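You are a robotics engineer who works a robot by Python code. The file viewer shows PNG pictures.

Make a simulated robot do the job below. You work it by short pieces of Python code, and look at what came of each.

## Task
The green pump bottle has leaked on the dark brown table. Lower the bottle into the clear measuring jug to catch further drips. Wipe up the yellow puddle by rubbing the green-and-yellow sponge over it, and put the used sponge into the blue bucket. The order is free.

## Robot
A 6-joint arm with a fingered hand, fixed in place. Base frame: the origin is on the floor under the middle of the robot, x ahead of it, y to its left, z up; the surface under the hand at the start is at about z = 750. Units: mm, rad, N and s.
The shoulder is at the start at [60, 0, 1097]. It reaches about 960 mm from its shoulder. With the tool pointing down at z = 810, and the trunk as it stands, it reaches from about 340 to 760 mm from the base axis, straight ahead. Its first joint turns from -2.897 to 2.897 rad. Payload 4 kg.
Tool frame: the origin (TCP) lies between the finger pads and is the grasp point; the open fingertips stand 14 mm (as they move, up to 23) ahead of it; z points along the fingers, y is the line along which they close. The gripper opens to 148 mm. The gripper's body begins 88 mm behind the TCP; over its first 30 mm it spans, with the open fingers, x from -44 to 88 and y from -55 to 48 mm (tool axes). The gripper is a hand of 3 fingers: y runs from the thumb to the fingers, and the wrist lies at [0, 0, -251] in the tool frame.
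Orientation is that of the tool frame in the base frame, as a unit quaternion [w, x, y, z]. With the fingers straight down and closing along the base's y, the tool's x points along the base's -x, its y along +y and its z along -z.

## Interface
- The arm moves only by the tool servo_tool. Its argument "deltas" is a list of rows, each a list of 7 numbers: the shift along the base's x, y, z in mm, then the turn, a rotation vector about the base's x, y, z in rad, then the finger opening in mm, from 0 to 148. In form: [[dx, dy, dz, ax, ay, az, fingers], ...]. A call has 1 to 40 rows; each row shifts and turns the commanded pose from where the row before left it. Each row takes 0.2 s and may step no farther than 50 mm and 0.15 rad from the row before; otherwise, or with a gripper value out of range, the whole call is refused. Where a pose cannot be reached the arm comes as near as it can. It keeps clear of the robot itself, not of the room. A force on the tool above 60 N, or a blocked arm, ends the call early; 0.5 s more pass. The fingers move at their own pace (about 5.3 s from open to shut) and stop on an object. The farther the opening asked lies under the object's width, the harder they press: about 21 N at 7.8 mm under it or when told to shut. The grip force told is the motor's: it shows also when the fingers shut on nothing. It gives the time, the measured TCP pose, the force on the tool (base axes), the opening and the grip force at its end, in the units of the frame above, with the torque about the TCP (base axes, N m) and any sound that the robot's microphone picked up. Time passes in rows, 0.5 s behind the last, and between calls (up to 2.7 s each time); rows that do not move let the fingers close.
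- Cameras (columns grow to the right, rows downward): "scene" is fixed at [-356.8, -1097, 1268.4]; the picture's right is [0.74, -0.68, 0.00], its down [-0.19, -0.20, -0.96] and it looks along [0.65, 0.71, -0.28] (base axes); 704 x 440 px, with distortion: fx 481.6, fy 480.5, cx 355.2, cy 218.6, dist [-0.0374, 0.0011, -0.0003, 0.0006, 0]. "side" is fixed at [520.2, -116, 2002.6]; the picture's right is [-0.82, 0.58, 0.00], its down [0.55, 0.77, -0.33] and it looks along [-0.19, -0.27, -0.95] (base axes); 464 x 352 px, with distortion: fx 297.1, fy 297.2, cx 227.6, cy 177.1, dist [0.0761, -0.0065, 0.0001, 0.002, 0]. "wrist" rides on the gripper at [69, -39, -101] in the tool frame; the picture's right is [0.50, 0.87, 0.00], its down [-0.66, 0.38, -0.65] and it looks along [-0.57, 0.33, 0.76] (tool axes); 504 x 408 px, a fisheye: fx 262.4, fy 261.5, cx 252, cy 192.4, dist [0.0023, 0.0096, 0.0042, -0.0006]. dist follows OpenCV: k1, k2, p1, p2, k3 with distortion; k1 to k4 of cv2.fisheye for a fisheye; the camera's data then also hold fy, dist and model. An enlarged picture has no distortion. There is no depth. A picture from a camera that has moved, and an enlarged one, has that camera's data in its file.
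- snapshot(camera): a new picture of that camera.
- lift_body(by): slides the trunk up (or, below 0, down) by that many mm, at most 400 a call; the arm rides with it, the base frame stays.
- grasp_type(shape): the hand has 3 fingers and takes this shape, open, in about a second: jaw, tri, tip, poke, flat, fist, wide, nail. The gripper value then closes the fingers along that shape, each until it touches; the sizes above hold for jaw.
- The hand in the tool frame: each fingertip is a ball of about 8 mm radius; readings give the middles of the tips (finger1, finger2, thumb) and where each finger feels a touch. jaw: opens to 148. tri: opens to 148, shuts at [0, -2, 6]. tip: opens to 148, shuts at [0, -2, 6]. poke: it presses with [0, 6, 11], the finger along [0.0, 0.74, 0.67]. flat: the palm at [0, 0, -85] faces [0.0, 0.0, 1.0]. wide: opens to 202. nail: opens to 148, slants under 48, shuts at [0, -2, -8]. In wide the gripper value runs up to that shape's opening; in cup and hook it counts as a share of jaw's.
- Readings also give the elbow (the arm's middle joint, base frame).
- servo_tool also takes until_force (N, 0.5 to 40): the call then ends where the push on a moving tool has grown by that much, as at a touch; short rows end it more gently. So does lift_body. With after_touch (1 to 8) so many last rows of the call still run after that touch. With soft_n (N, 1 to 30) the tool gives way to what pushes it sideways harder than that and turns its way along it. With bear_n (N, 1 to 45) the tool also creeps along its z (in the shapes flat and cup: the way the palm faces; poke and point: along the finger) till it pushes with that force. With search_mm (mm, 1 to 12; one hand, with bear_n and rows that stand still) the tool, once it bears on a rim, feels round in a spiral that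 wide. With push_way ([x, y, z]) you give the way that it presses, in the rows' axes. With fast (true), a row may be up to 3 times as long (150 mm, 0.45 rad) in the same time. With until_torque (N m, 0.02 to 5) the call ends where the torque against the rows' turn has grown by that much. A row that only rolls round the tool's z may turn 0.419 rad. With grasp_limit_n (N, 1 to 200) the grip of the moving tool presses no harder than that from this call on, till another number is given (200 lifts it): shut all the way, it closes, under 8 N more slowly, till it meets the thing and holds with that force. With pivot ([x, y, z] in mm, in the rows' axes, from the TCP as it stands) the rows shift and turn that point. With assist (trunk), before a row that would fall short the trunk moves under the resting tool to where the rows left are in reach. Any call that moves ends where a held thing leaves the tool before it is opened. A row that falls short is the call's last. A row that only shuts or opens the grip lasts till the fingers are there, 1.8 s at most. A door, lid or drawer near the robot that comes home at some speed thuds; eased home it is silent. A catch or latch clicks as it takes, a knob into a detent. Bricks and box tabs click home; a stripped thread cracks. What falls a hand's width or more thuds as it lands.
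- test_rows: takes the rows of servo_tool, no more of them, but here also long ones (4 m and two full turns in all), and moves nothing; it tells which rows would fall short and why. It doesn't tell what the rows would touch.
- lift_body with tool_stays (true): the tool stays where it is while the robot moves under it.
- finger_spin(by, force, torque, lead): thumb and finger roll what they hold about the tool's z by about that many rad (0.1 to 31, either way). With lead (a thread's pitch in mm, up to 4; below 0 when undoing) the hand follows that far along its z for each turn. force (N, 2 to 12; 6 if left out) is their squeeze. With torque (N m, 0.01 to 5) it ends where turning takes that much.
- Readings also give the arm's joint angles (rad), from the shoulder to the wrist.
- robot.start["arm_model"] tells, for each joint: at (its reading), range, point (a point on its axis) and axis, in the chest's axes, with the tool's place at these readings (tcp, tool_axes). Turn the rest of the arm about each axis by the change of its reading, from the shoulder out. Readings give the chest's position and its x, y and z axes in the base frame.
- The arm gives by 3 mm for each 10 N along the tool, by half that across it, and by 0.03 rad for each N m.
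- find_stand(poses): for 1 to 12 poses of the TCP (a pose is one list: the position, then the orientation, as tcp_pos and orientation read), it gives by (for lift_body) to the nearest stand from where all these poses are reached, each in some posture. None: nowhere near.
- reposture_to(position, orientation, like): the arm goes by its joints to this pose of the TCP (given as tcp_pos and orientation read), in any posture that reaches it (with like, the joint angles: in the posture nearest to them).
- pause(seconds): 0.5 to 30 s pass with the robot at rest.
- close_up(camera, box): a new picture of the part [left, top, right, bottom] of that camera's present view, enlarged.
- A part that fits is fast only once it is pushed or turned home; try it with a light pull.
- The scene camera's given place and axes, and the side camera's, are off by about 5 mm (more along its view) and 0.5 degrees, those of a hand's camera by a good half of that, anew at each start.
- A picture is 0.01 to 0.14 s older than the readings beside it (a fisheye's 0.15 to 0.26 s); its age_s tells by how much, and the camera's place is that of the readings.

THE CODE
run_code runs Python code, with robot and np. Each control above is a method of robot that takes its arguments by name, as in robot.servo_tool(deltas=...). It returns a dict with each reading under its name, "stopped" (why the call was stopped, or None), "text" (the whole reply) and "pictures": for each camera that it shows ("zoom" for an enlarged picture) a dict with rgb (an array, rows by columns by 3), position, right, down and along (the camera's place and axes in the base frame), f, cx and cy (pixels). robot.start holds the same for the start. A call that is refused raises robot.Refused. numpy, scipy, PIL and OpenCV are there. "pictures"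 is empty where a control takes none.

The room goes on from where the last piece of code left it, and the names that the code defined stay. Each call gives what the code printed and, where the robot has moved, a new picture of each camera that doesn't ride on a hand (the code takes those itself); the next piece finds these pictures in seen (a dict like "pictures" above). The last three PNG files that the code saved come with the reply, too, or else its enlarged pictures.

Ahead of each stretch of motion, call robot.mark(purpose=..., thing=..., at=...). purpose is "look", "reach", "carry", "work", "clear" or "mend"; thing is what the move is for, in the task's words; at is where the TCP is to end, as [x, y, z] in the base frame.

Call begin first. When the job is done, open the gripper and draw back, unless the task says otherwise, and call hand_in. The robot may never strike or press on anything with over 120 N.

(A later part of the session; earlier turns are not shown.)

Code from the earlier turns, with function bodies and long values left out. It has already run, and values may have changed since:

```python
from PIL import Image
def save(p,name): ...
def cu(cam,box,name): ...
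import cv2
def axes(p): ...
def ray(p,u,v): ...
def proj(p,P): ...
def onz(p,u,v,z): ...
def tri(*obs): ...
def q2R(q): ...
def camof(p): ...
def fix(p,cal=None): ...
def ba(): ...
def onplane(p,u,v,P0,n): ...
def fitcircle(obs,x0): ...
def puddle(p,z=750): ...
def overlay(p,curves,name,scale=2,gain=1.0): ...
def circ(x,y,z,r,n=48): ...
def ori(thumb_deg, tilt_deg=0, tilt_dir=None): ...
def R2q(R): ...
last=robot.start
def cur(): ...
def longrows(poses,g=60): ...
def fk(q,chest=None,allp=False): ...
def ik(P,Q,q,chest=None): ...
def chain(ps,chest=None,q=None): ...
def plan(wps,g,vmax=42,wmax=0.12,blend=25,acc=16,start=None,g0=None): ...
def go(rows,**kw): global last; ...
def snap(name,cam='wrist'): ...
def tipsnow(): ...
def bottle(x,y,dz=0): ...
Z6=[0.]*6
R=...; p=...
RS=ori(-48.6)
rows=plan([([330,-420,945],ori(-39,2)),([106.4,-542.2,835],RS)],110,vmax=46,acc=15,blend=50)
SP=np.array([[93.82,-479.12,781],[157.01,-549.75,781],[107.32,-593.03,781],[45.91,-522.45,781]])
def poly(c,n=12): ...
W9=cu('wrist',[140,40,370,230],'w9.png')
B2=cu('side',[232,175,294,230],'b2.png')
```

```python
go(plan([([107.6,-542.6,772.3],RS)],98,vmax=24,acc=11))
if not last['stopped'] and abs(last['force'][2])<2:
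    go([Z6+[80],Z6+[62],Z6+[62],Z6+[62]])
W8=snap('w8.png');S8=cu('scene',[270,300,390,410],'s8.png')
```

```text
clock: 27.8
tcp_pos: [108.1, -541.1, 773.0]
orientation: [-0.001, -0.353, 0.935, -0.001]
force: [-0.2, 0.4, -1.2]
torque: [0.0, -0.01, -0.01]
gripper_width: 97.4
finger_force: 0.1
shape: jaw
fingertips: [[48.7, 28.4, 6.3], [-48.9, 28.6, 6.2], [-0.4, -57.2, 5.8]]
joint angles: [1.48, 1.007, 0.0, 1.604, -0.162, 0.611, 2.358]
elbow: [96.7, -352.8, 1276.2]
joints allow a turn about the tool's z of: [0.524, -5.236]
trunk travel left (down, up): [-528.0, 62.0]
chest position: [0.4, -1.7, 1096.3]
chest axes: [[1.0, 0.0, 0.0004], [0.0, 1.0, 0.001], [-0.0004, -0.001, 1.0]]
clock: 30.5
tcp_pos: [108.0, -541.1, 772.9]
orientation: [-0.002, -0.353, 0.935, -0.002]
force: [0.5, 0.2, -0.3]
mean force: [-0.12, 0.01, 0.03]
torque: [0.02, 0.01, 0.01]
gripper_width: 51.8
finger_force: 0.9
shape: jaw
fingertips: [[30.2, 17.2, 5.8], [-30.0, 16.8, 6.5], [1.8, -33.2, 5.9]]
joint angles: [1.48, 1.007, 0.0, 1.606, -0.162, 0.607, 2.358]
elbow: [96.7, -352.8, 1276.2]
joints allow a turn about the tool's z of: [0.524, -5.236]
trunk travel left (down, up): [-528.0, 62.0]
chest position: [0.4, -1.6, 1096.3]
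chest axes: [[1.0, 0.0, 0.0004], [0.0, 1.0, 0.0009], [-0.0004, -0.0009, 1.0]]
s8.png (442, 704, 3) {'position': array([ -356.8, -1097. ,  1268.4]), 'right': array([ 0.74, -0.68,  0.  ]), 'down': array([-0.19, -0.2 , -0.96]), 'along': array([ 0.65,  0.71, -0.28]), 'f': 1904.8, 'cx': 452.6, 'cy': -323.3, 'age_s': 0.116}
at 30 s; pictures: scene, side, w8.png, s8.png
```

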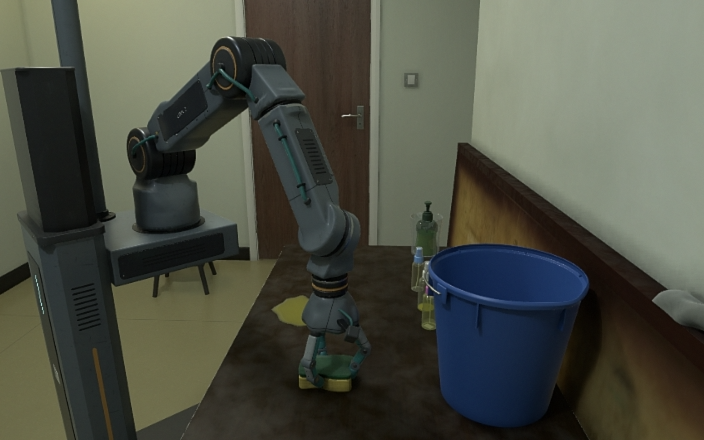

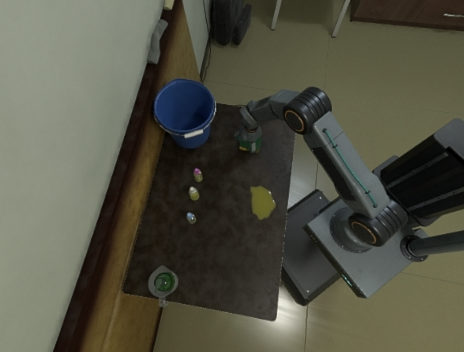

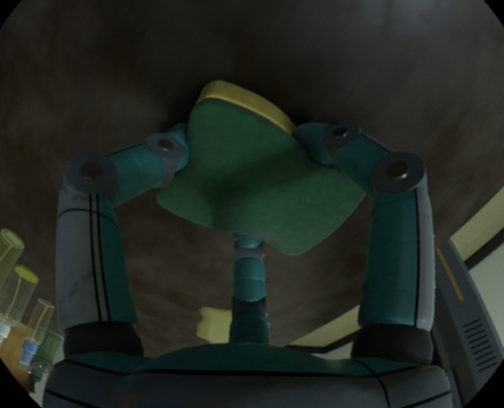

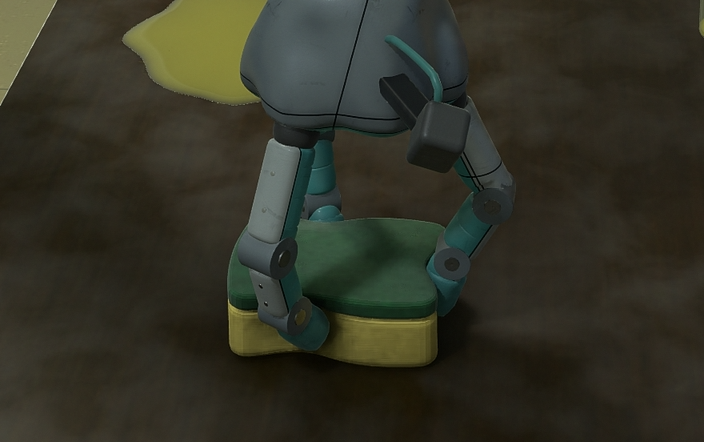

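```python
go([Z6+[46],Z6+[46],Z6+[46]])
W8=snap('w8.png');S8=cu('scene',[270,300,390,410],'s8.png')
```

```text
clock: 31.9
tcp_pos: [108.1, -541.1, 773.1]
orientation: [-0.002, -0.353, 0.935, -0.002]
force: [0.5, 0.5, 0.1]
mean force: [-0.19, 0.04, 0.43]
torque: [-0.03, -0.01, -0.02]
gripper_width: 43.8
finger_force: 1.2
shape: jaw
fingertips: [[28.4, 15.4, 6.3], [-29.0, 15.7, 7.0], [0.2, -32.3, 7.5]]
joint angles: [1.48, 1.007, 0.0, 1.606, -0.162, 0.609, 2.358]
elbow: [96.7, -352.8, 1276.2]
joints allow a turn about the tool's z of: [0.524, -5.236]
trunk travel left (down, up): [-528.0, 62.0]
chest position: [0.4, -1.6, 1096.3]
chest axes: [[1.0, 0.0, 0.0004], [0.0, 1.0, 0.0009], [-0.0004, -0.0009, 1.0]]
s8.png (442, 704, 3) {'position': array([ -356.8, -1097. ,  1268.4]), 'right': array([ 0.74, -0.68,  0.  ]), 'down': array([-0.19, -0.2 , -0.96]), 'along': array([ 0.65,  0.71, -0.28]), 'f': 1904.8, 'cx': 452.6, 'cy': -323.3, 'age_s': 0.098}
at 32 s; pictures: scene, side, w8.png, s8.png
```

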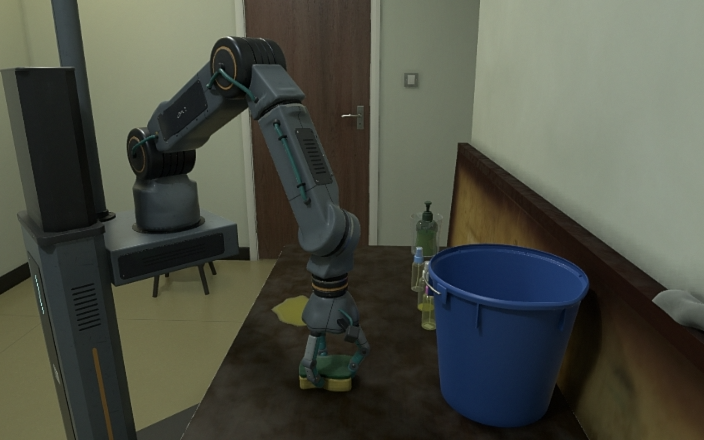

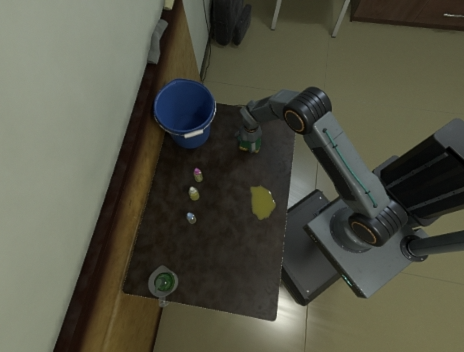

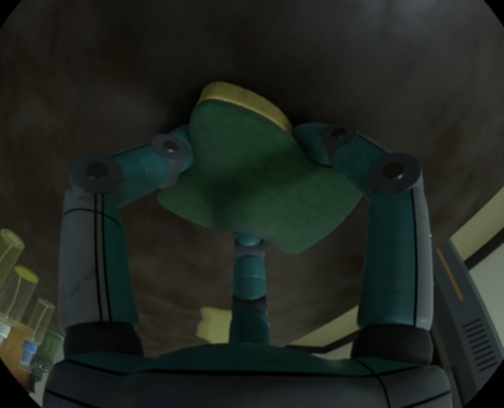

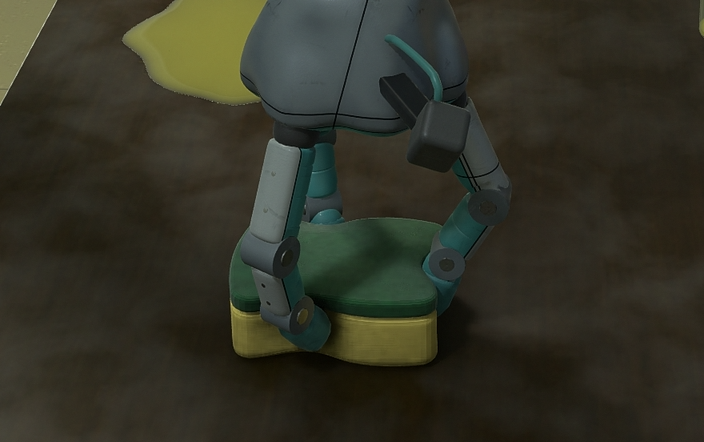

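```python
go([Z6+[26],Z6+[26],Z6+[26]],grasp_limit_n=8)
W8=snap('w8.png');S8=cu('scene',[270,300,390,410],'s8.png')
```

```text
clock: 32.9
tcp_pos: [108.0, -541.1, 772.9]
orientation: [-0.002, -0.353, 0.935, -0.002]
force: [-0.3, -0.4, -0.5]
mean force: [0.16, 0.01, 0.25]
torque: [0.0, -0.01, 0.0]
gripper_width: 42.4
finger_force: 8.0
shape: jaw
fingertips: [[25.2, 13.9, 4.4], [-23.5, 14.2, 6.5], [0.0, -28.0, 5.6]]
joint angles: [1.48, 1.007, 0.0, 1.606, -0.162, 0.607, 2.358]
elbow: [96.7, -352.8, 1276.2]
joints allow a turn about the tool's z of: [0.524, -5.236]
trunk travel left (down, up): [-528.0, 62.0]
chest position: [0.4, -1.6, 1096.3]
chest axes: [[1.0, 0.0, 0.0004], [0.0, 1.0, 0.0009], [-0.0004, -0.0009, 1.0]]
s8.png (442, 704, 3) {'position': array([ -356.8, -1097. ,  1268.4]), 'right': array([ 0.74, -0.68,  0.  ]), 'down': array([-0.19, -0.2 , -0.96]), 'along': array([ 0.65,  0.71, -0.28]), 'f': 1904.8, 'cx': 452.6, 'cy': -323.3, 'age_s': 0.097}
at 33 s; pictures: scene, side, w8.png, s8.png
```

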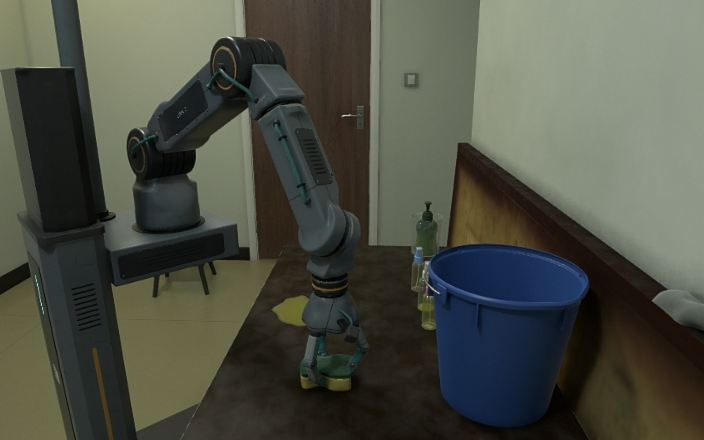

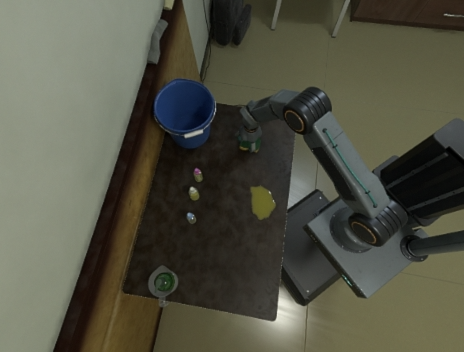

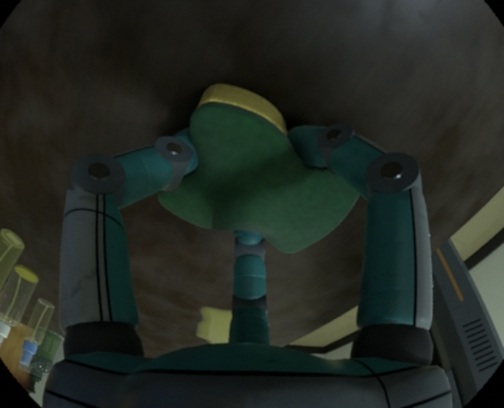

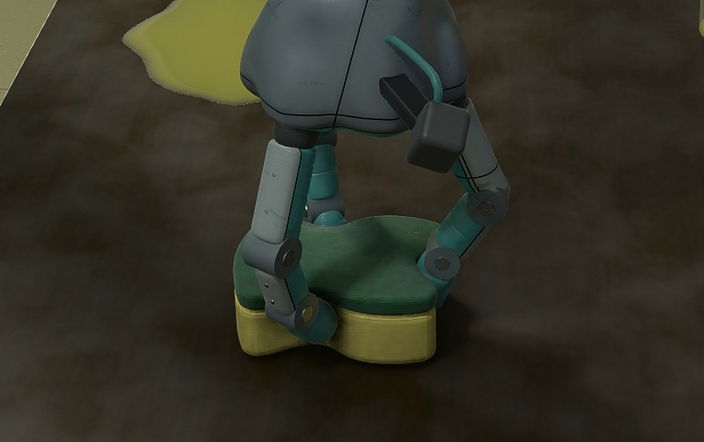

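```python
PUD=puddle(fix(B2))
print(PUD.min(0),PUD.max(0))
for ang in (45,55,60,65,70):
    ua=np.array([np.cos(np.radians(ang)),np.sin(np.radians(ang)),0]);ub=np.array([ua[1],-ua[0],0])
    c0=np.array([220,-293,750]);a=(PUD-c0)@ua;b=(PUD-c0)@ub
    print(ang,a.min(),a.max(),b.min(),b.max())
def ortho(p,z=750,x0=60,x1=400,y0=-470,y1=-130,s=2,gain=1.6):
    xs=np.arange(x0,x1,1/s);ys=np.arange(y1,y0,-1/s);X,Y=np.meshgrid(xs,ys)
    uv=proj(p,np.c_[X.ravel(),Y.ravel(),np.full(X.size,z)]).astype(np.float32).reshape(*X.shape,2)
    return np.clip(cv2.remap(np.asarray(p['rgb']).astype(np.uint8),uv[...,0],uv[...,1],cv2.INTER_CUBIC).astype(float)*gain,0,255).astype(np.uint8)
B3=cu('side',[212,160,312,245],'b3.png')
im=ortho(fix(B3))
for x in range(100,400,50): cv2.line(im,((x-60)*2,0),((x-60)*2,680),(200,200,200),1);cv2.putText(im,str(x),((x-60)*2,12),0,.4,(255,255,255))
for y in range(-450,-130,50): cv2.line(im,(0,(-130-y)*2),(680,(-130-y)*2),(200,200,200),1);cv2.putText(im,str(y),(0,(-130-y)*2),0,.4,(255,255,255))
Image.fromarray(im).save('o1.png')
```

```text
[ 167.21 -371.05  750.  ] [ 280.09 -224.33  750.  ]
45 -66.28498089062043 80.54657022847864 -60.19025126644015 56.40380616118822
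55 -67.55262454619441 79.74004054870889 -58.0641949534784 47.053968158851596
60 -69.02464609003233 78.75566469482946 -56.53489005214082 45.03566260744777
65 -71.90883012520696 77.17191067865188 -54.703230822296746 48.17705591640064
70 -74.24574454338999 75.00083182453606 -52.62823251165647 51.19197981941466
b3.png (354, 464, 3) {'position': array([ 520.2, -116. , 2002.6]), 'right': array([-0.82,  0.58,  0.  ]), 'down': array([ 0.55,  0.77, -0.33]), 'along': array([-0.19, -0.27, -0.95]), 'f': 1243.4, 'cx': 89.2, 'cy': 71.4, 'age_s': 0.098}
at 33 s; pictures: b3.png, o1.png
```

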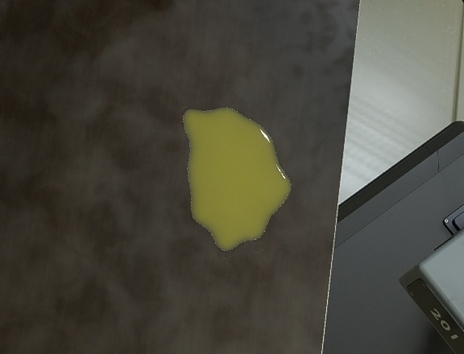

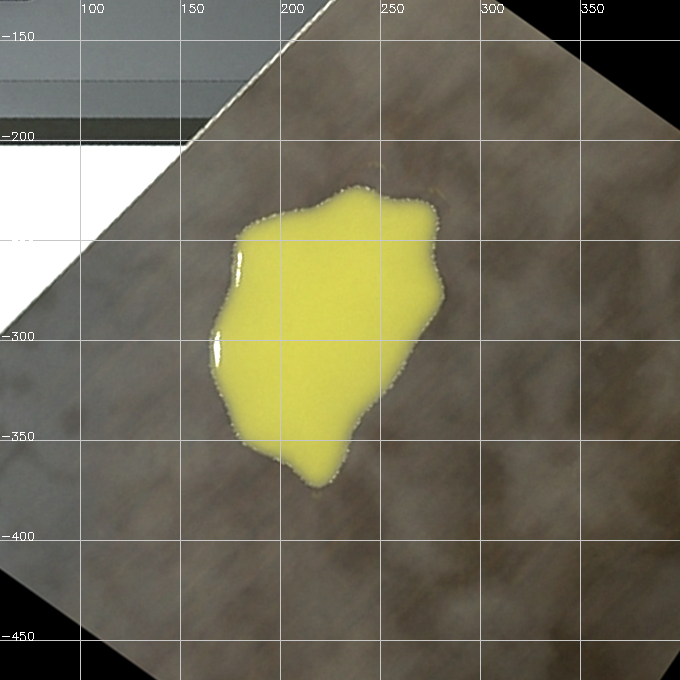

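```python
ua=np.array([.5,.866,0]);ub=np.array([.866,-.5,0])
def AB(a,b,z): return np.array([220,-293,z])+a*ua+b*ub
RW=ori(-30)
print(robot.test_rows(deltas=longrows([(AB(-108,-12,770),RW),(AB(40,-16,770),RW),(AB(90,-10,770),RW),(AB(95,30,770),RW),(AB(-105,30,770),RW)],26))['text'])
robot.mark(purpose='carry',thing='green-and-yellow sponge',at=[float(x) for x in AB(-108,-12,771)])
p,R=cur()
go(plan([(p+[3,6,32],RS),(AB(-115,-12,803),RW),(AB(-108,-12,779),RW)],26,vmax=30,acc=11,blend=14))
if not last['stopped']:
    go([[0,0,-2.5,0,0,0,26]]*4+[Z6+[26]]*2,until_force=4)
W8=snap('w8.png');S8=cu('scene',[245,265,365,375],'s8.png')
```

```text
every row is in reach
fingertips at the last pose, as now bent (base frame): [[168.0, -414.0, 765.0], [193.0, -371.0, 764.0], [217.0, -413.0, 764.0]]
clock: 35.4
tcp_pos: [155.7, -381.4, 779.0]
orientation: [-0.001, -0.501, 0.866, 0.002]
force: [0.4, -0.4, -0.8]
torque: [0.0, 0.03, -0.01]
gripper_width: 41.8
finger_force: 8.6
shape: jaw
fingertips: [[24.2, 14.0, 5.1], [-23.5, 14.2, 6.5], [0.0, -28.0, 5.6]]
joint angles: [1.321, 0.827, 0.0, 2.178, -0.061, 0.161, 2.323]
elbow: [137.6, -304.0, 1334.6]
joints allow a turn about the tool's z of: [0.698, -5.411]
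trunk travel left (down, up): [-528.0, 62.0]
chest position: [0.6, -1.3, 1096.3]
chest axes: [[1.0, 0.0, 0.0003], [0.0, 1.0, 0.0007], [-0.0003, -0.0007, 1.0]]
clock: 36.7
tcp_pos: [155.4, -380.5, 770.0]
orientation: [0.0, -0.5, 0.866, 0.002]
force: [0.9, 0.6, 2.0]
mean force: [0.41, 0.31, 2.32]
torque: [-0.01, 0.0, 0.03]
gripper_width: 41.8
finger_force: 8.4
shape: jaw
fingertips: [[24.2, 14.0, 5.1], [-23.5, 14.2, 6.5], [0.4, -28.2, 4.9]]
joint angles: [1.323, 0.853, 0.0, 2.171, -0.056, 0.14, 2.327]
elbow: [141.5, -311.3, 1327.6]
joints allow a turn about the tool's z of: [0.698, -5.411]
trunk travel left (down, up): [-528.0, 62.0]
chest position: [0.6, -1.2, 1096.3]
chest axes: [[1.0, 0.0, 0.0003], [0.0, 1.0, 0.0005], [-0.0003, -0.0005, 1.0]]
s8.png (442, 704, 3) {'position': array([ -356.8, -1097. ,  1268.4]), 'right': array([ 0.74, -0.68,  0.  ]), 'down': array([-0.19, -0.2 , -0.96]), 'along': array([ 0.65,  0.71, -0.28]), 'f': 1910.6, 'cx': 552.5, 'cy': -184.7, 'age_s': 0.093}
at 37 s; pictures: scene, side, w8.png, s8.png
```

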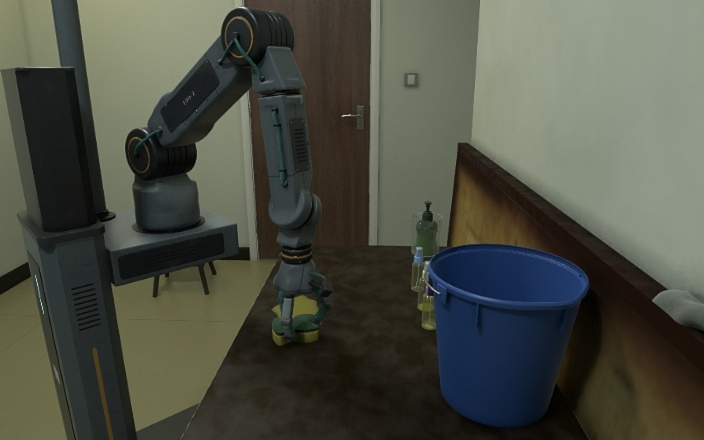

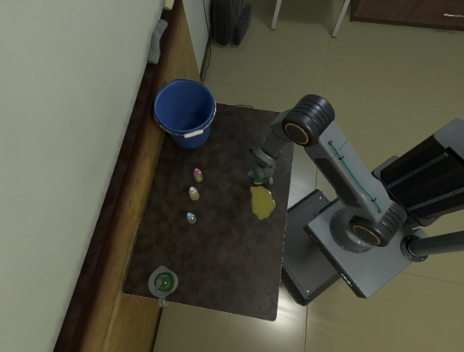

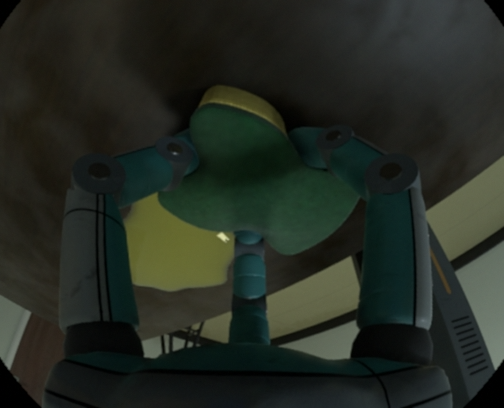

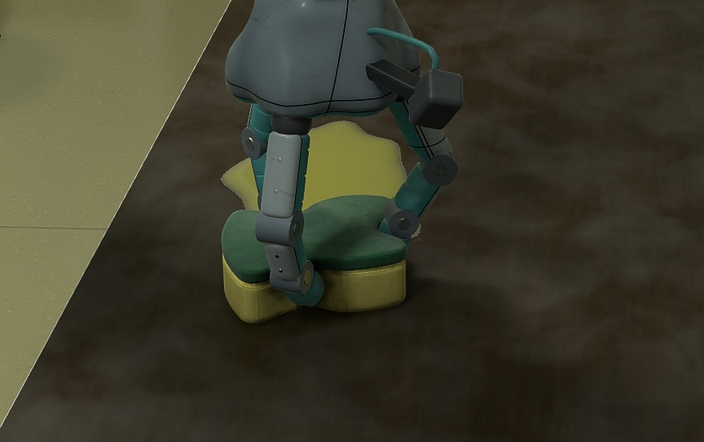

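```python
robot.mark(purpose='work',thing='yellow puddle',at=[float(x) for x in AB(-105,30,769)])
z=cur()[0][2]
rows=plan([(AB(30,-17,z),RW),(AB(92,-11,z),RW),(AB(92,30,z),RW),(AB(-105,30,z),RW)],26,vmax=12,acc=8,blend=8,wmax=.1)
print(len(rows))
go(rows,bear_n=4)
W8=snap('w8.png');S8=cu('scene',[245,265,365,375],'s8.png');B3=cu('side',[212,160,312,245],'b3.png')
```

```text
38
clock: 38.5
tcp_pos: [182.7, -332.3, 769.9]
orientation: [0.001, -0.501, 0.865, 0.002]
force: [0.4, -1.1, 1.7]
torque: [-0.03, 0.0, 0.0]
gripper_width: 41.6
finger_force: 8.0
shape: jaw
fingertips: [[24.2, 14.0, 5.1], [-23.5, 14.2, 6.5], [0.4, -28.2, 4.9]]
joint angles: [1.215, 0.836, 0.0, 2.304, -0.038, 0.007, 2.485]
elbow: [168.5, -293.5, 1331.2]
out of reach, approached as far as the arm can: row 6 (row 6: the arm can't take that pose from this posture; short by 7.0 mm and 0.0 rad)
joints allow a turn about the tool's z of: [3.316, -6.283]
trunk travel left (down, up): [-528.0, 62.0]
chest position: [0.6, -1.3, 1096.3]
chest axes: [[1.0, 0.0, 0.0003], [0.0, 1.0, 0.0006], [-0.0003, -0.0006, 1.0]]
s8.png (442, 704, 3) {'position': array([ -356.8, -1097. ,  1268.4]), 'right': array([ 0.74, -0.68,  0.  ]), 'down': array([-0.19, -0.2 , -0.96]), 'along': array([ 0.65,  0.71, -0.28]), 'f': 1910.6, 'cx': 552.5, 'cy': -184.7, 'age_s': 0.091}
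b3.png (354, 464, 3) {'position': array([ 520.2, -116. , 2002.6]), 'right': array([-0.82,  0.58,  0.  ]), 'down': array([ 0.55,  0.77, -0.33]), 'along': array([-0.19, -0.27, -0.95]), 'f': 1243.4, 'cx': 89.2, 'cy': 71.4, 'age_s': 0.093}
at 39 s; pictures: scene, side, w8.png, s8.png, b3.png
```

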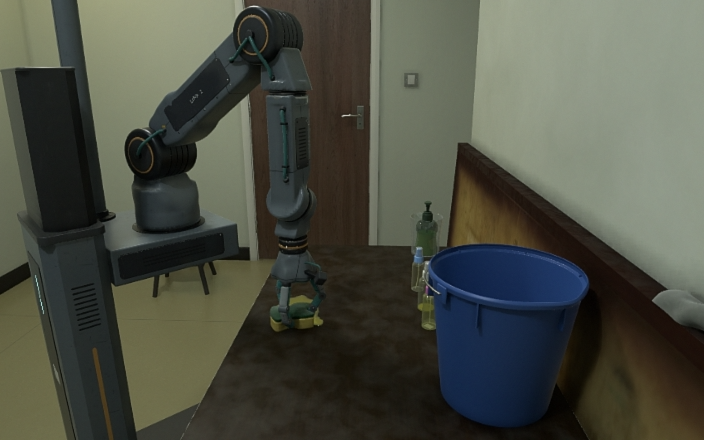

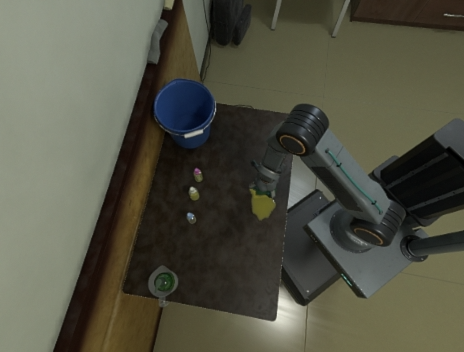

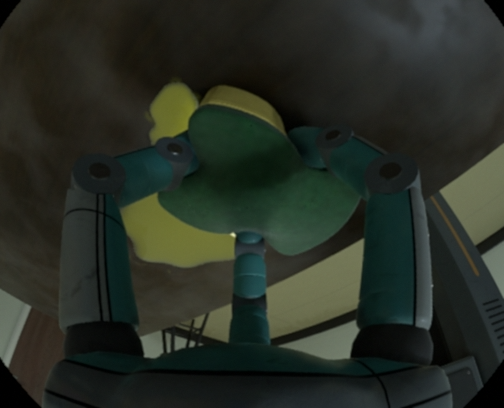

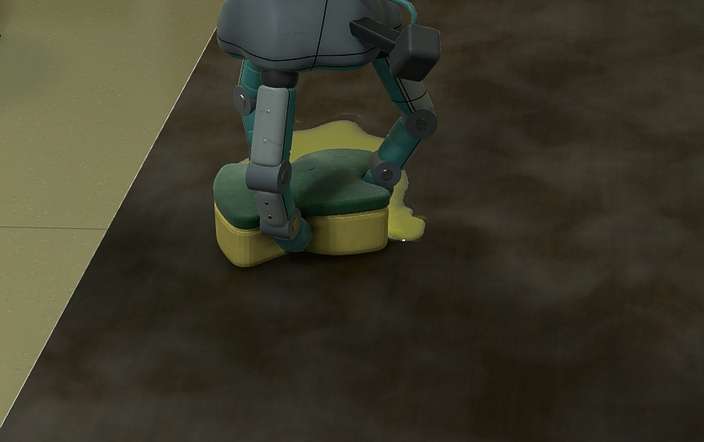

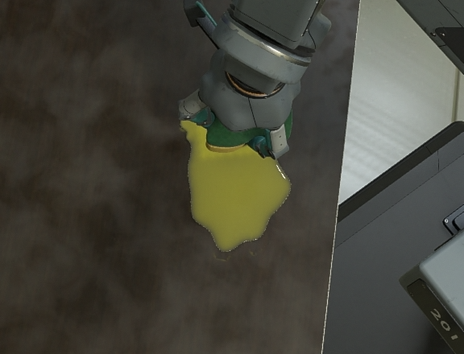

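```python
z=cur()[0][2]
wp=[(AB(30,-17,z),RW),(AB(92,-11,z),RW),(AB(92,30,z),RW),(AB(-105,30,z),RW)]
for v in (12,20):
    rows=plan(wp,26,vmax=v,acc=8,blend=8,wmax=.1)
    print(robot.test_rows(deltas=rows)['text'])
for dz in (-80,-120,-160):
    print(dz);ch=np.array(last['chest position'])+[0,0,dz]
    q,e=ik(cur()[0],RW,[1.2,.6,0,2.3,-.1,.3,2.4],ch);print(q)
    chain(wp,ch,q)
T1=cu('scene',[80,170,320,330],'t1.png');T2=cu('side',[260,160,430,320],'t2.png')
```

```text
would fall short: row 26 (row 26: the arm can't take that pose from this posture; short by 12.0 mm and 0.0 rad; another posture of the arm reaches the last pose; with assist the robot looks for a place from which the rows are in reach)
fingertips at the last pose, as now bent (base frame): [[168.0, -412.0, 763.0], [192.0, -371.0, 761.0], [217.0, -412.0, 763.0]]
every row is in reach
fingertips at the last pose, as now bent (base frame): [[168.0, -411.0, 763.0], [193.0, -370.0, 761.0], [217.0, -412.0, 763.0]]
-80
[ 1.22  0.6   0.    2.33 -0.06  0.24  2.38]
[ 220.28 -258.52  769.9 ] [ 1.02  0.56  0.    2.5  -0.02  0.09  2.62] 0.0 
[ 256.47 -207.83  769.9 ] [0.81 0.55 0.   2.56 0.01 0.04 2.82] 0.0 
[ 291.98 -228.33  769.9 ] [ 0.78  0.58  0.    2.43 -0.03  0.15  2.84] 0.0 
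[ 193.48 -398.93  769.9 ] [ 1.25  0.68  0.    2.11 -0.1   0.42  2.31] 0.0 
-120
[ 1.22  0.49  0.    2.33 -0.09  0.37  2.35]
[ 220.28 -258.52  769.9 ] [ 1.02  0.43  0.    2.49 -0.06  0.25  2.58] 0.0 
[ 256.47 -207.83  769.9 ] [ 0.81  0.41  0.    2.55 -0.05  0.21  2.79] 0.0 
[ 291.98 -228.33  769.9 ] [ 0.78  0.46  0.    2.42 -0.07  0.3   2.81] 0.0 
[ 193.48 -398.93  769.9 ] [ 1.25  0.58  0.    2.1  -0.13  0.53  2.28] 0.0 
-160
[ 1.22  0.39  0.    2.3  -0.13  0.52  2.31]
[ 220.28 -258.52  769.9 ] [ 1.02  0.31  0.    2.46 -0.11  0.42  2.54] 0.0 
[ 256.47 -207.83  769.9 ] [ 0.81  0.29  0.    2.52 -0.1   0.39  2.75] 0.0 
[ 291.98 -228.33  769.9 ] [ 0.78  0.35  0.    2.4  -0.12  0.46  2.77] 0.0 
[ 193.48 -398.93  769.9 ] [ 1.25  0.5   0.    2.08 -0.17  0.66  2.25] 0.0 
t1.png (442, 704, 3) {'position': array([ -356.8, -1097. ,  1268.4]), 'right': array([ 0.74, -0.68,  0.  ]), 'down': array([-0.19, -0.2 , -0.96]), 'along': array([ 0.65,  0.71, -0.28]), 'f': 1306.0, 'cx': 778.7, 'cy': 133.7, 'age_s': 0.091}
t2.png (354, 464, 3) {'position': array([ 520.2, -116. , 2002.6]), 'right': array([-0.82,  0.58,  0.  ]), 'down': array([ 0.55,  0.77, -0.33]), 'along': array([-0.19, -0.27, -0.95]), 'f': 669.2, 'cx': -23.9, 'cy': 38.4, 'age_s': 0.093}
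at 39 s; pictures: scene, side, t1.png, t2.png
```

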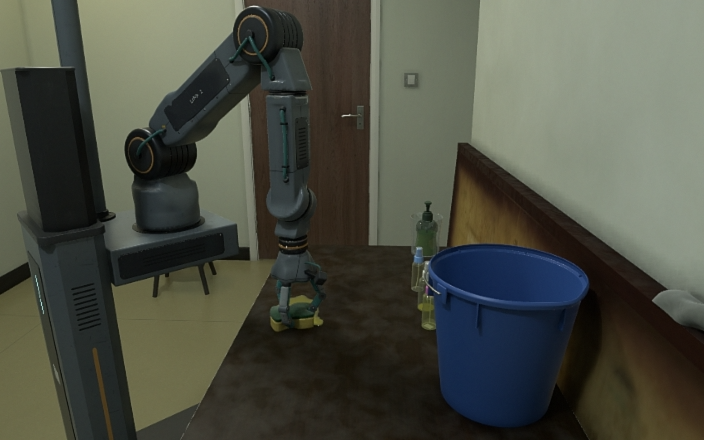

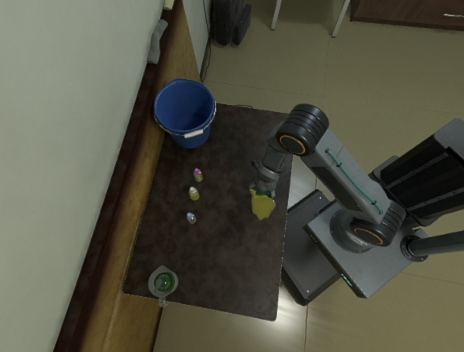

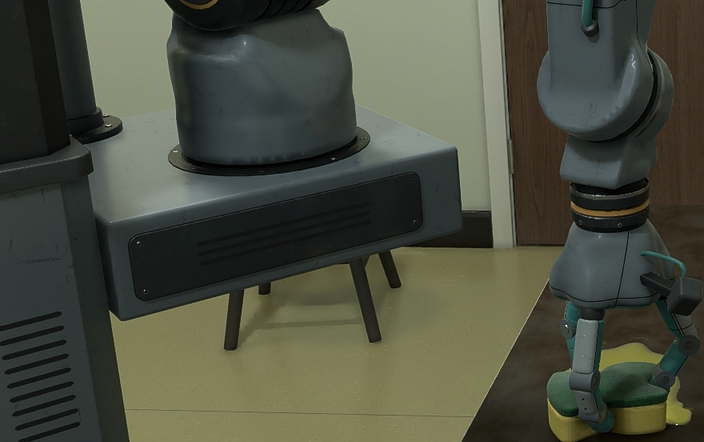

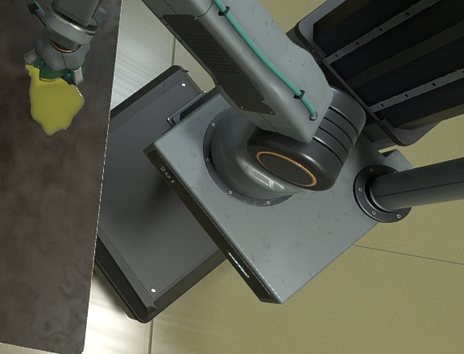

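```python
fT1,fT2=fix(T1),fix(T2)
for o in [((fT1,456,147),(fT2,153,143)),((fT1,462,230),(fT2,143,151))]:
    P,e=tri(*o);print(P,e,'dist to table edge',(P[0]+173.5)*.71-(P[1]+535.2)*.704)
ch=np.array(last['chest position'])+[0,0,-120]
q=np.array([1.25,.58,0,2.1,-.13,.53,2.28])
for t in (12,16,20,25):
    print(t);chain([([215,-520,1020],ori(-45,8,-73)),([275,-715,1015],ori(-45,t+5,-73)),([285,-745,820],ori(-45,t,-73))],ch,q)
```

```text
[ 181.03 -108.59  924.72] [0.53 0.53] dist to table edge -48.61684123713587
[ 180.49 -107.87  847.59] [0.42 0.42] dist to table edge -49.50257504273628
12
[ 215 -520 1020] [ 1.28  0.43  0.    1.42 -0.38  1.36  2.26] 0.0 
[ 275 -715 1015] [ 1.28  1.08  0.    0.22 -0.58  1.83  2.07] 15.0 
[ 285 -745  820] [ 1.28  1.36  0.    0.22 -0.47  1.58  2.18] 17.4 
16
[ 215 -520 1020] [ 1.28  0.43  0.    1.42 -0.38  1.36  2.26] 0.0 
[ 275 -715 1015] [ 1.28  1.08  0.    0.22 -0.55  1.78  2.09] 1.6 
[ 285 -745  820] [ 1.28  1.36  0.    0.22 -0.44  1.52  2.2 ] 4.0 
20
[ 215 -520 1020] [ 1.28  0.43  0.    1.42 -0.38  1.36  2.26] 0.0 
[ 275 -715 1015] [ 1.28  0.9   0.    0.64 -0.39  1.39  2.25] 0.0 
[ 285 -745  820] [ 1.28  1.2   0.    0.59 -0.32  1.18  2.32] 0.0 
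25
[ 215 -520 1020] [ 1.28  0.43  0.    1.42 -0.38  1.36  2.26] 0.0 
[ 275 -715 1015] [ 1.28  0.8   0.    0.87 -0.3   1.11  2.34] 0.0 
[ 285 -745  820] [ 1.28  1.1   0.    0.83 -0.23  0.9   2.41] 0.0
at 39 s; pictures: none, as the robot has not moved
```

```python
robot.mark(purpose='work',thing='yellow puddle',at=[float(x) for x in cur()[0]])
try:
    last=robot.lift_body(by=-115,tool_stays=True,until_force=10);print(last['text'])
except robot.Refused as e: print('refused',e)
W8=snap('w8.png')
```

```text
clock: 46.1
tcp_pos: [182.4, -331.8, 770.0]
orientation: [0.0, -0.501, 0.865, 0.003]
force: [0.0, -0.5, 1.8]
torque: [-0.01, 0.02, -0.01]
gripper_width: 41.6
finger_force: 7.7
shape: jaw
fingertips: [[24.2, 14.0, 5.1], [-23.5, 14.2, 6.5], [0.4, -28.2, 4.9]]
joint angles: [1.213, 0.515, 0.0, 2.327, -0.096, 0.351, 2.37]
elbow: [140.8, -211.8, 1306.5]
trunk travel left (down, up): [-413.0, 177.0]
chest position: [0.0, 0.4, 984.4]
chest axes: [[1.0, 0.0, 0.0003], [0.0, 1.0, 0.0004], [-0.0003, -0.0004, 1.0]]
at 46 s; pictures: scene, side, w8.png
```

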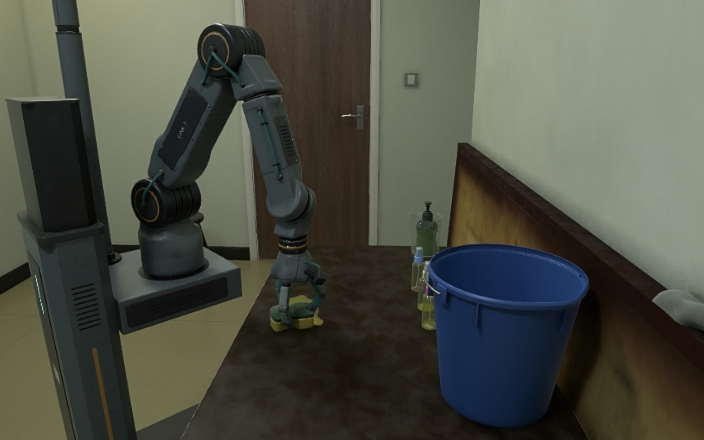

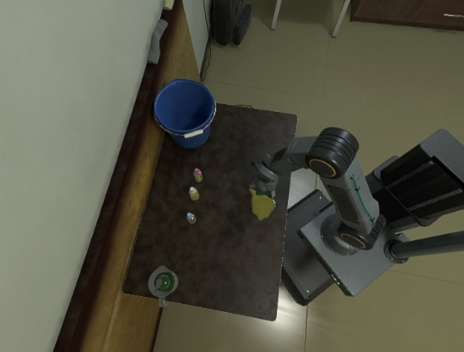

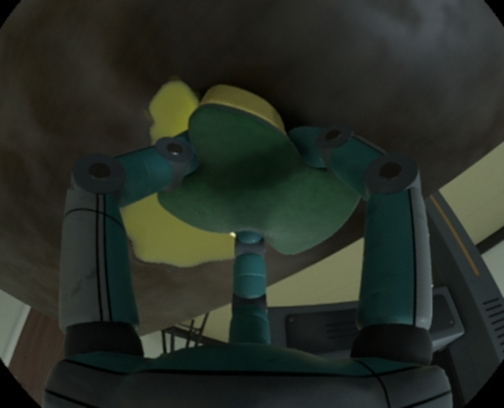

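```python
z=cur()[0][2]
wp=[(AB(25,-17,z),RW),(AB(92,-8,z),RW),(AB(92,31,z),RW),(AB(-105,35,z),RW)]
rows=plan(wp,26,vmax=11,acc=8,blend=8,wmax=.1)
t=robot.test_rows(deltas=rows)['text'];print(len(rows),t)
if t.startswith('every'):
    robot.mark(purpose='work',thing='yellow puddle',at=[float(x) for x in AB(-105,35,769)])
    go(rows,bear_n=4)
W8=snap('w8.png');S8=cu('scene',[245,265,365,375],'s8.png');B3=cu('side',[212,160,312,245],'b3.png')
```

```text
36 every row is in reach
fingertips at the last pose, as now bent (base frame): [[173.0, -414.0, 763.0], [197.0, -372.0, 761.0], [222.0, -414.0, 763.0]]
clock: 54.0
tcp_pos: [199.3, -399.5, 766.9]
orientation: [0.002, -0.5, 0.866, -0.001]
force: [0.5, 2.3, 3.5]
torque: [0.04, -0.04, -0.01]
gripper_width: 41.0
finger_force: 7.7
shape: jaw
fingertips: [[23.6, 13.8, 4.9], [-24.8, 13.1, 5.6], [-0.7, -26.5, 5.2]]
joint angles: [1.237, 0.609, 0.0, 2.096, -0.124, 0.504, 2.297]
elbow: [143.8, -240.7, 1286.8]
joints allow a turn about the tool's z of: [0.698, -5.236]
trunk travel left (down, up): [-413.0, 177.0]
chest position: [0.1, 0.6, 984.4]
chest axes: [[1.0, 0.0, 0.0002], [0.0, 1.0, 0.0002], [-0.0002, -0.0002, 1.0]]
s8.png (442, 704, 3) {'position': array([ -356.8, -1097. ,  1268.4]), 'right': array([ 0.74, -0.68,  0.  ]), 'down': array([-0.19, -0.2 , -0.96]), 'along': array([ 0.65,  0.71, -0.28]), 'f': 1910.6, 'cx': 552.5, 'cy': -184.7, 'age_s': 0.115}
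b3.png (354, 464, 3) {'position': array([ 520.2, -116. , 2002.6]), 'right': array([-0.82,  0.58,  0.  ]), 'down': array([ 0.55,  0.77, -0.33]), 'along': array([-0.19, -0.27, -0.95]), 'f': 1243.4, 'cx': 89.2, 'cy': 71.4, 'age_s': 0.117}
at 54 s; pictures: scene, side, w8.png, s8.png, b3.png
```

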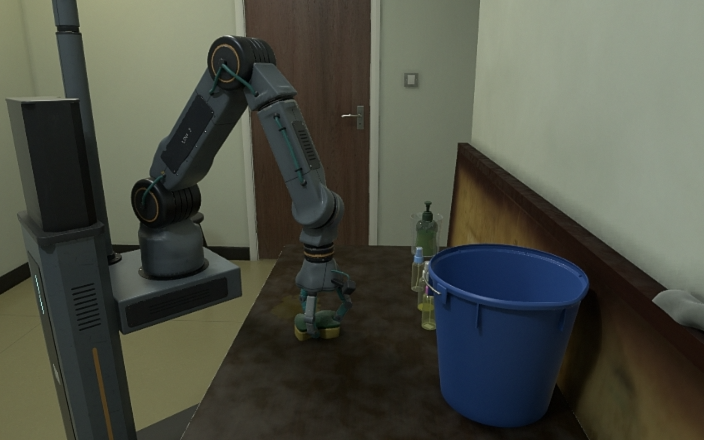

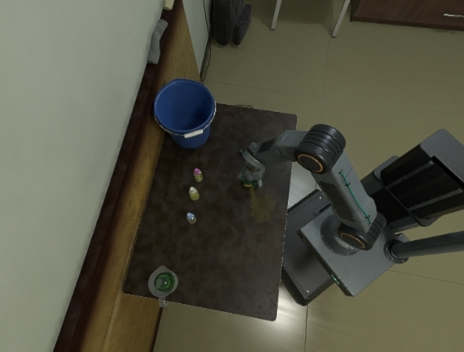

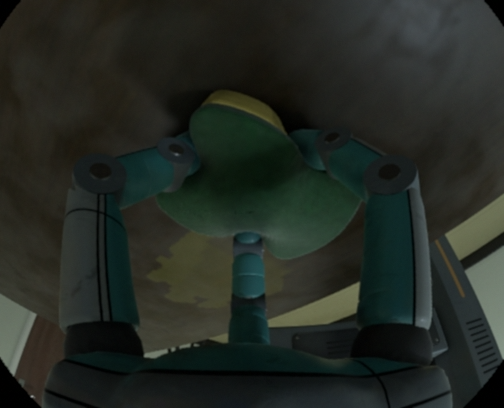

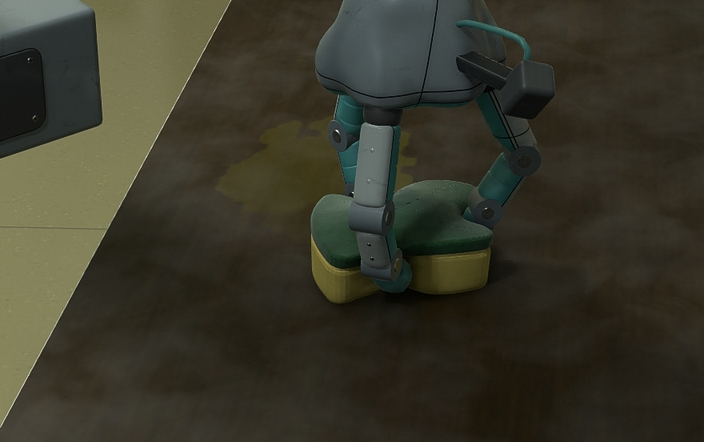

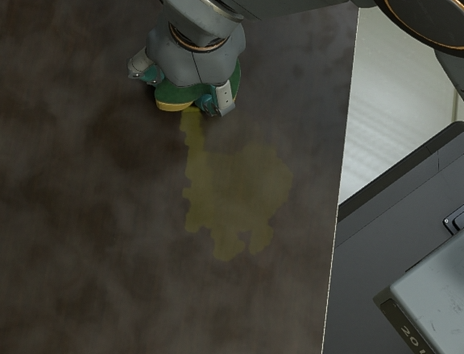

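```python
def orthoAB(p,s=2):
    a=np.arange(170,-170,-1/s);b=np.arange(-130,130,1/s);Bb,Aa=np.meshgrid(b,a)
    P=np.array([220,-293,750])+Aa.reshape(-1,1)*ua+Bb.reshape(-1,1)*ub
    uv=proj(fix(p),P).astype(np.float32).reshape(*Aa.shape,2)
    return cv2.remap(np.asarray(p['rgb']).astype(np.float32),uv[...,0],uv[...,1],cv2.INTER_LINEAR)
def filmmap(p,name):
    im=orthoAB(p);y=cv2.GaussianBlur(im[...,1]-im[...,2],(0,0),2)
    out=[]
    for I in (np.clip(im*2.2,0,255),np.repeat(np.clip((y-2)*9,0,255)[...,None],3,2)):
        I=np.ascontiguousarray(I.astype(np.uint8))
        for b in range(-100,101,50):
            for a in range(-150,151,50): cv2.drawMarker(I,((b+130)*2,(170-a)*2),(255,80,80),0,7)
            cv2.putText(I,str(b),((b+130)*2-10,12),0,.4,(255,255,255))
        for a in range(-150,151,50): cv2.putText(I,str(a),(0,(170-a)*2),0,.4,(255,80,80))
        out.append(I)
    Image.fromarray(np.hstack(out)).save(name)
filmmap(B3,'o1.png')
```

```text
at 54 s; pictures: o1.png
```

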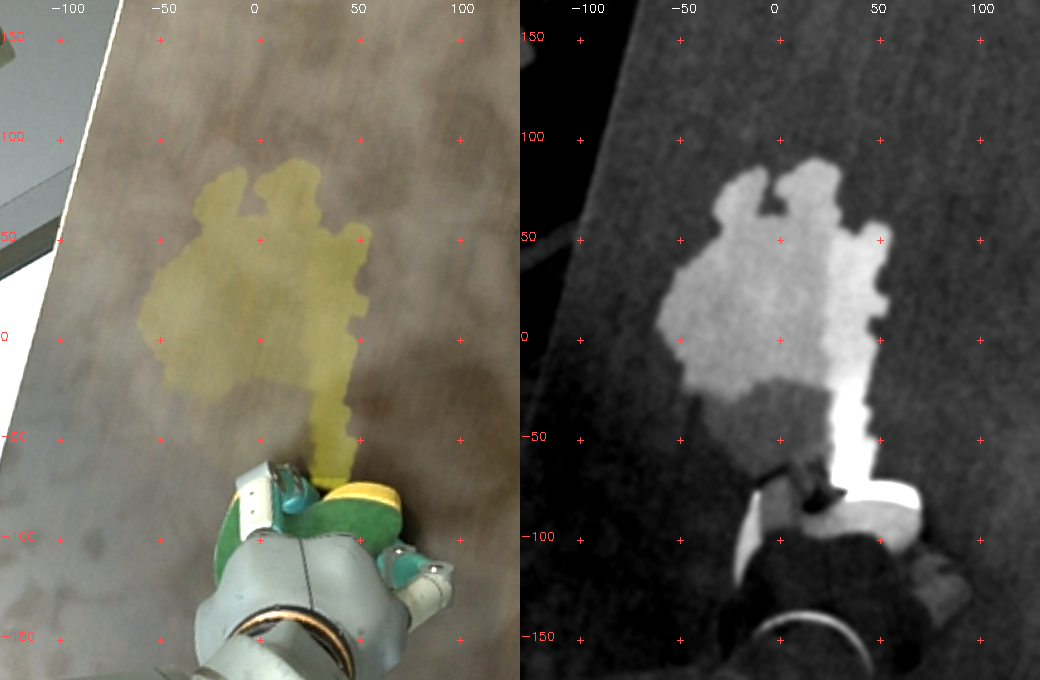

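```python
def probe(p):
    im=orthoAB(p);y=im[...,1]-im[...,2]
    return np.array([y[(170-a)*2-10:(170-a)*2+10,(b+130)*2-10:(b+130)*2+10].mean() for a,b in [(-40,-10),(10,-40),(10,0),(70,15),(30,35),(-50,35),(0,80),(-60,-70)]])
print(probe(B3))
B4=cu('side',[212,160,312,245],'b3.png');print(probe(B4))
last=robot.pause(seconds=2);print(last['clock'])
B5=cu('side',[212,160,312,245],'b3.png');print(probe(B5))
filmmap(B5,'o1.png')
```

```text
[ 9.75 18.54 20.82 22.45 26.94 34.25  7.32  3.08]
b3.png (354, 464, 3) {'position': array([ 520.2, -116. , 2002.6]), 'right': array([-0.82,  0.58,  0.  ]), 'down': array([ 0.55,  0.77, -0.33]), 'along': array([-0.19, -0.27, -0.95]), 'f': 1243.4, 'cx': 89.2, 'cy': 71.4, 'age_s': 0.117}
[ 9.92 18.98 21.09 22.51 26.55 34.24  7.57  3.01]
56.0
b3.png (354, 464, 3) {'position': array([ 520.2, -116. , 2002.6]), 'right': array([-0.82,  0.58,  0.  ]), 'down': array([ 0.55,  0.77, -0.33]), 'along': array([-0.19, -0.27, -0.95]), 'f': 1243.4, 'cx': 89.2, 'cy': 71.4, 'age_s': 0.115}
[ 9.14 16.27 18.46 19.56 23.29 29.42  7.58  3.42]
at 56 s; pictures: scene, side, b3.png, o1.png
```

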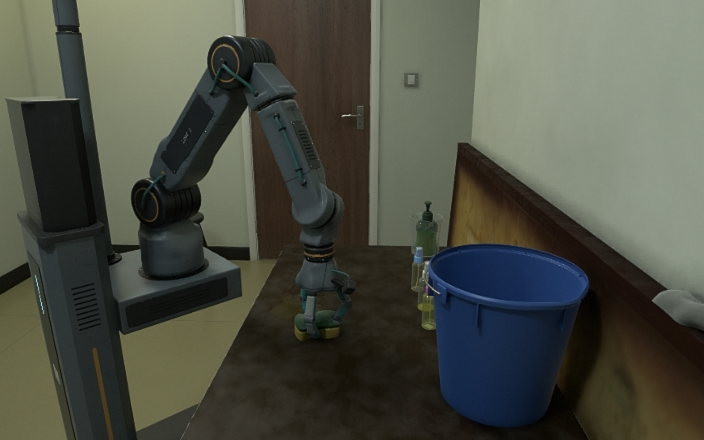

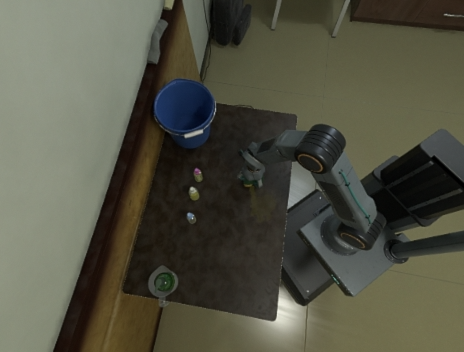

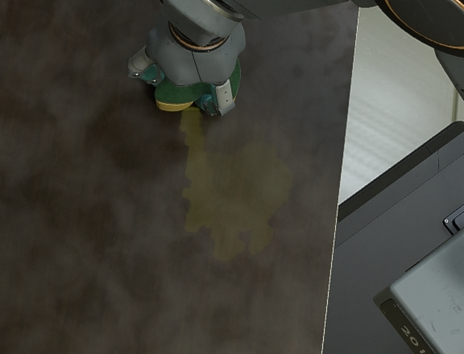

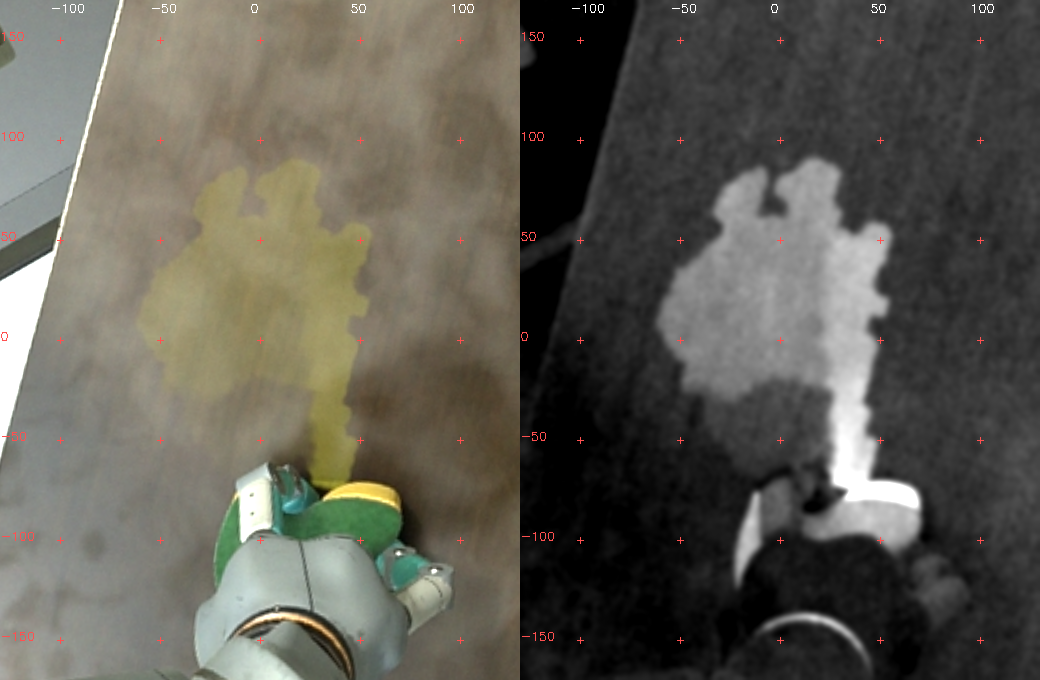

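```python
last=robot.pause(seconds=18);print(last['text'])
B5=cu('side',[212,160,312,245],'b3.png');print(probe(B5))
W8=snap('w8.png');S8=cu('scene',[245,265,365,375],'s8.png')
filmmap(B5,'o1.png')
```

```text
clock: 74.0
tcp_pos: [199.0, -399.9, 767.1]
orientation: [0.001, -0.5, 0.866, -0.002]
force: [1.0, 1.6, 3.3]
mean force: [1.12, 2.13, 3.53]
torque: [0.04, -0.01, 0.02]
gripper_width: 41.0
finger_force: 8.0
shape: jaw
fingertips: [[23.6, 13.8, 4.9], [-24.8, 13.1, 5.6], [-0.7, -26.5, 5.2]]
joint angles: [1.237, 0.609, 0.0, 2.094, -0.126, 0.506, 2.299]
elbow: [143.8, -240.7, 1286.8]
trunk travel left (down, up): [-413.0, 177.0]
chest position: [0.1, 0.5, 984.4]
chest axes: [[1.0, 0.0, 0.0002], [0.0, 1.0, 0.0003], [-0.0002, -0.0003, 1.0]]
b3.png (354, 464, 3) {'position': array([ 520.2, -116. , 2002.6]), 'right': array([-0.82,  0.58,  0.  ]), 'down': array([ 0.55,  0.77, -0.33]), 'along': array([-0.19, -0.27, -0.95]), 'f': 1243.4, 'cx': 89.2, 'cy': 71.4, 'age_s': 0.096}
[ 5.89  8.09  7.93  8.73  8.93 10.07  7.18  3.41]
s8.png (442, 704, 3) {'position': array([ -356.8, -1097. ,  1268.4]), 'right': array([ 0.74, -0.68,  0.  ]), 'down': array([-0.19, -0.2 , -0.96]), 'along': array([ 0.65,  0.71, -0.28]), 'f': 1910.6, 'cx': 552.5, 'cy': -184.7, 'age_s': 0.095}
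at 74 s; pictures: scene, side, w8.png, s8.png, o1.png
```

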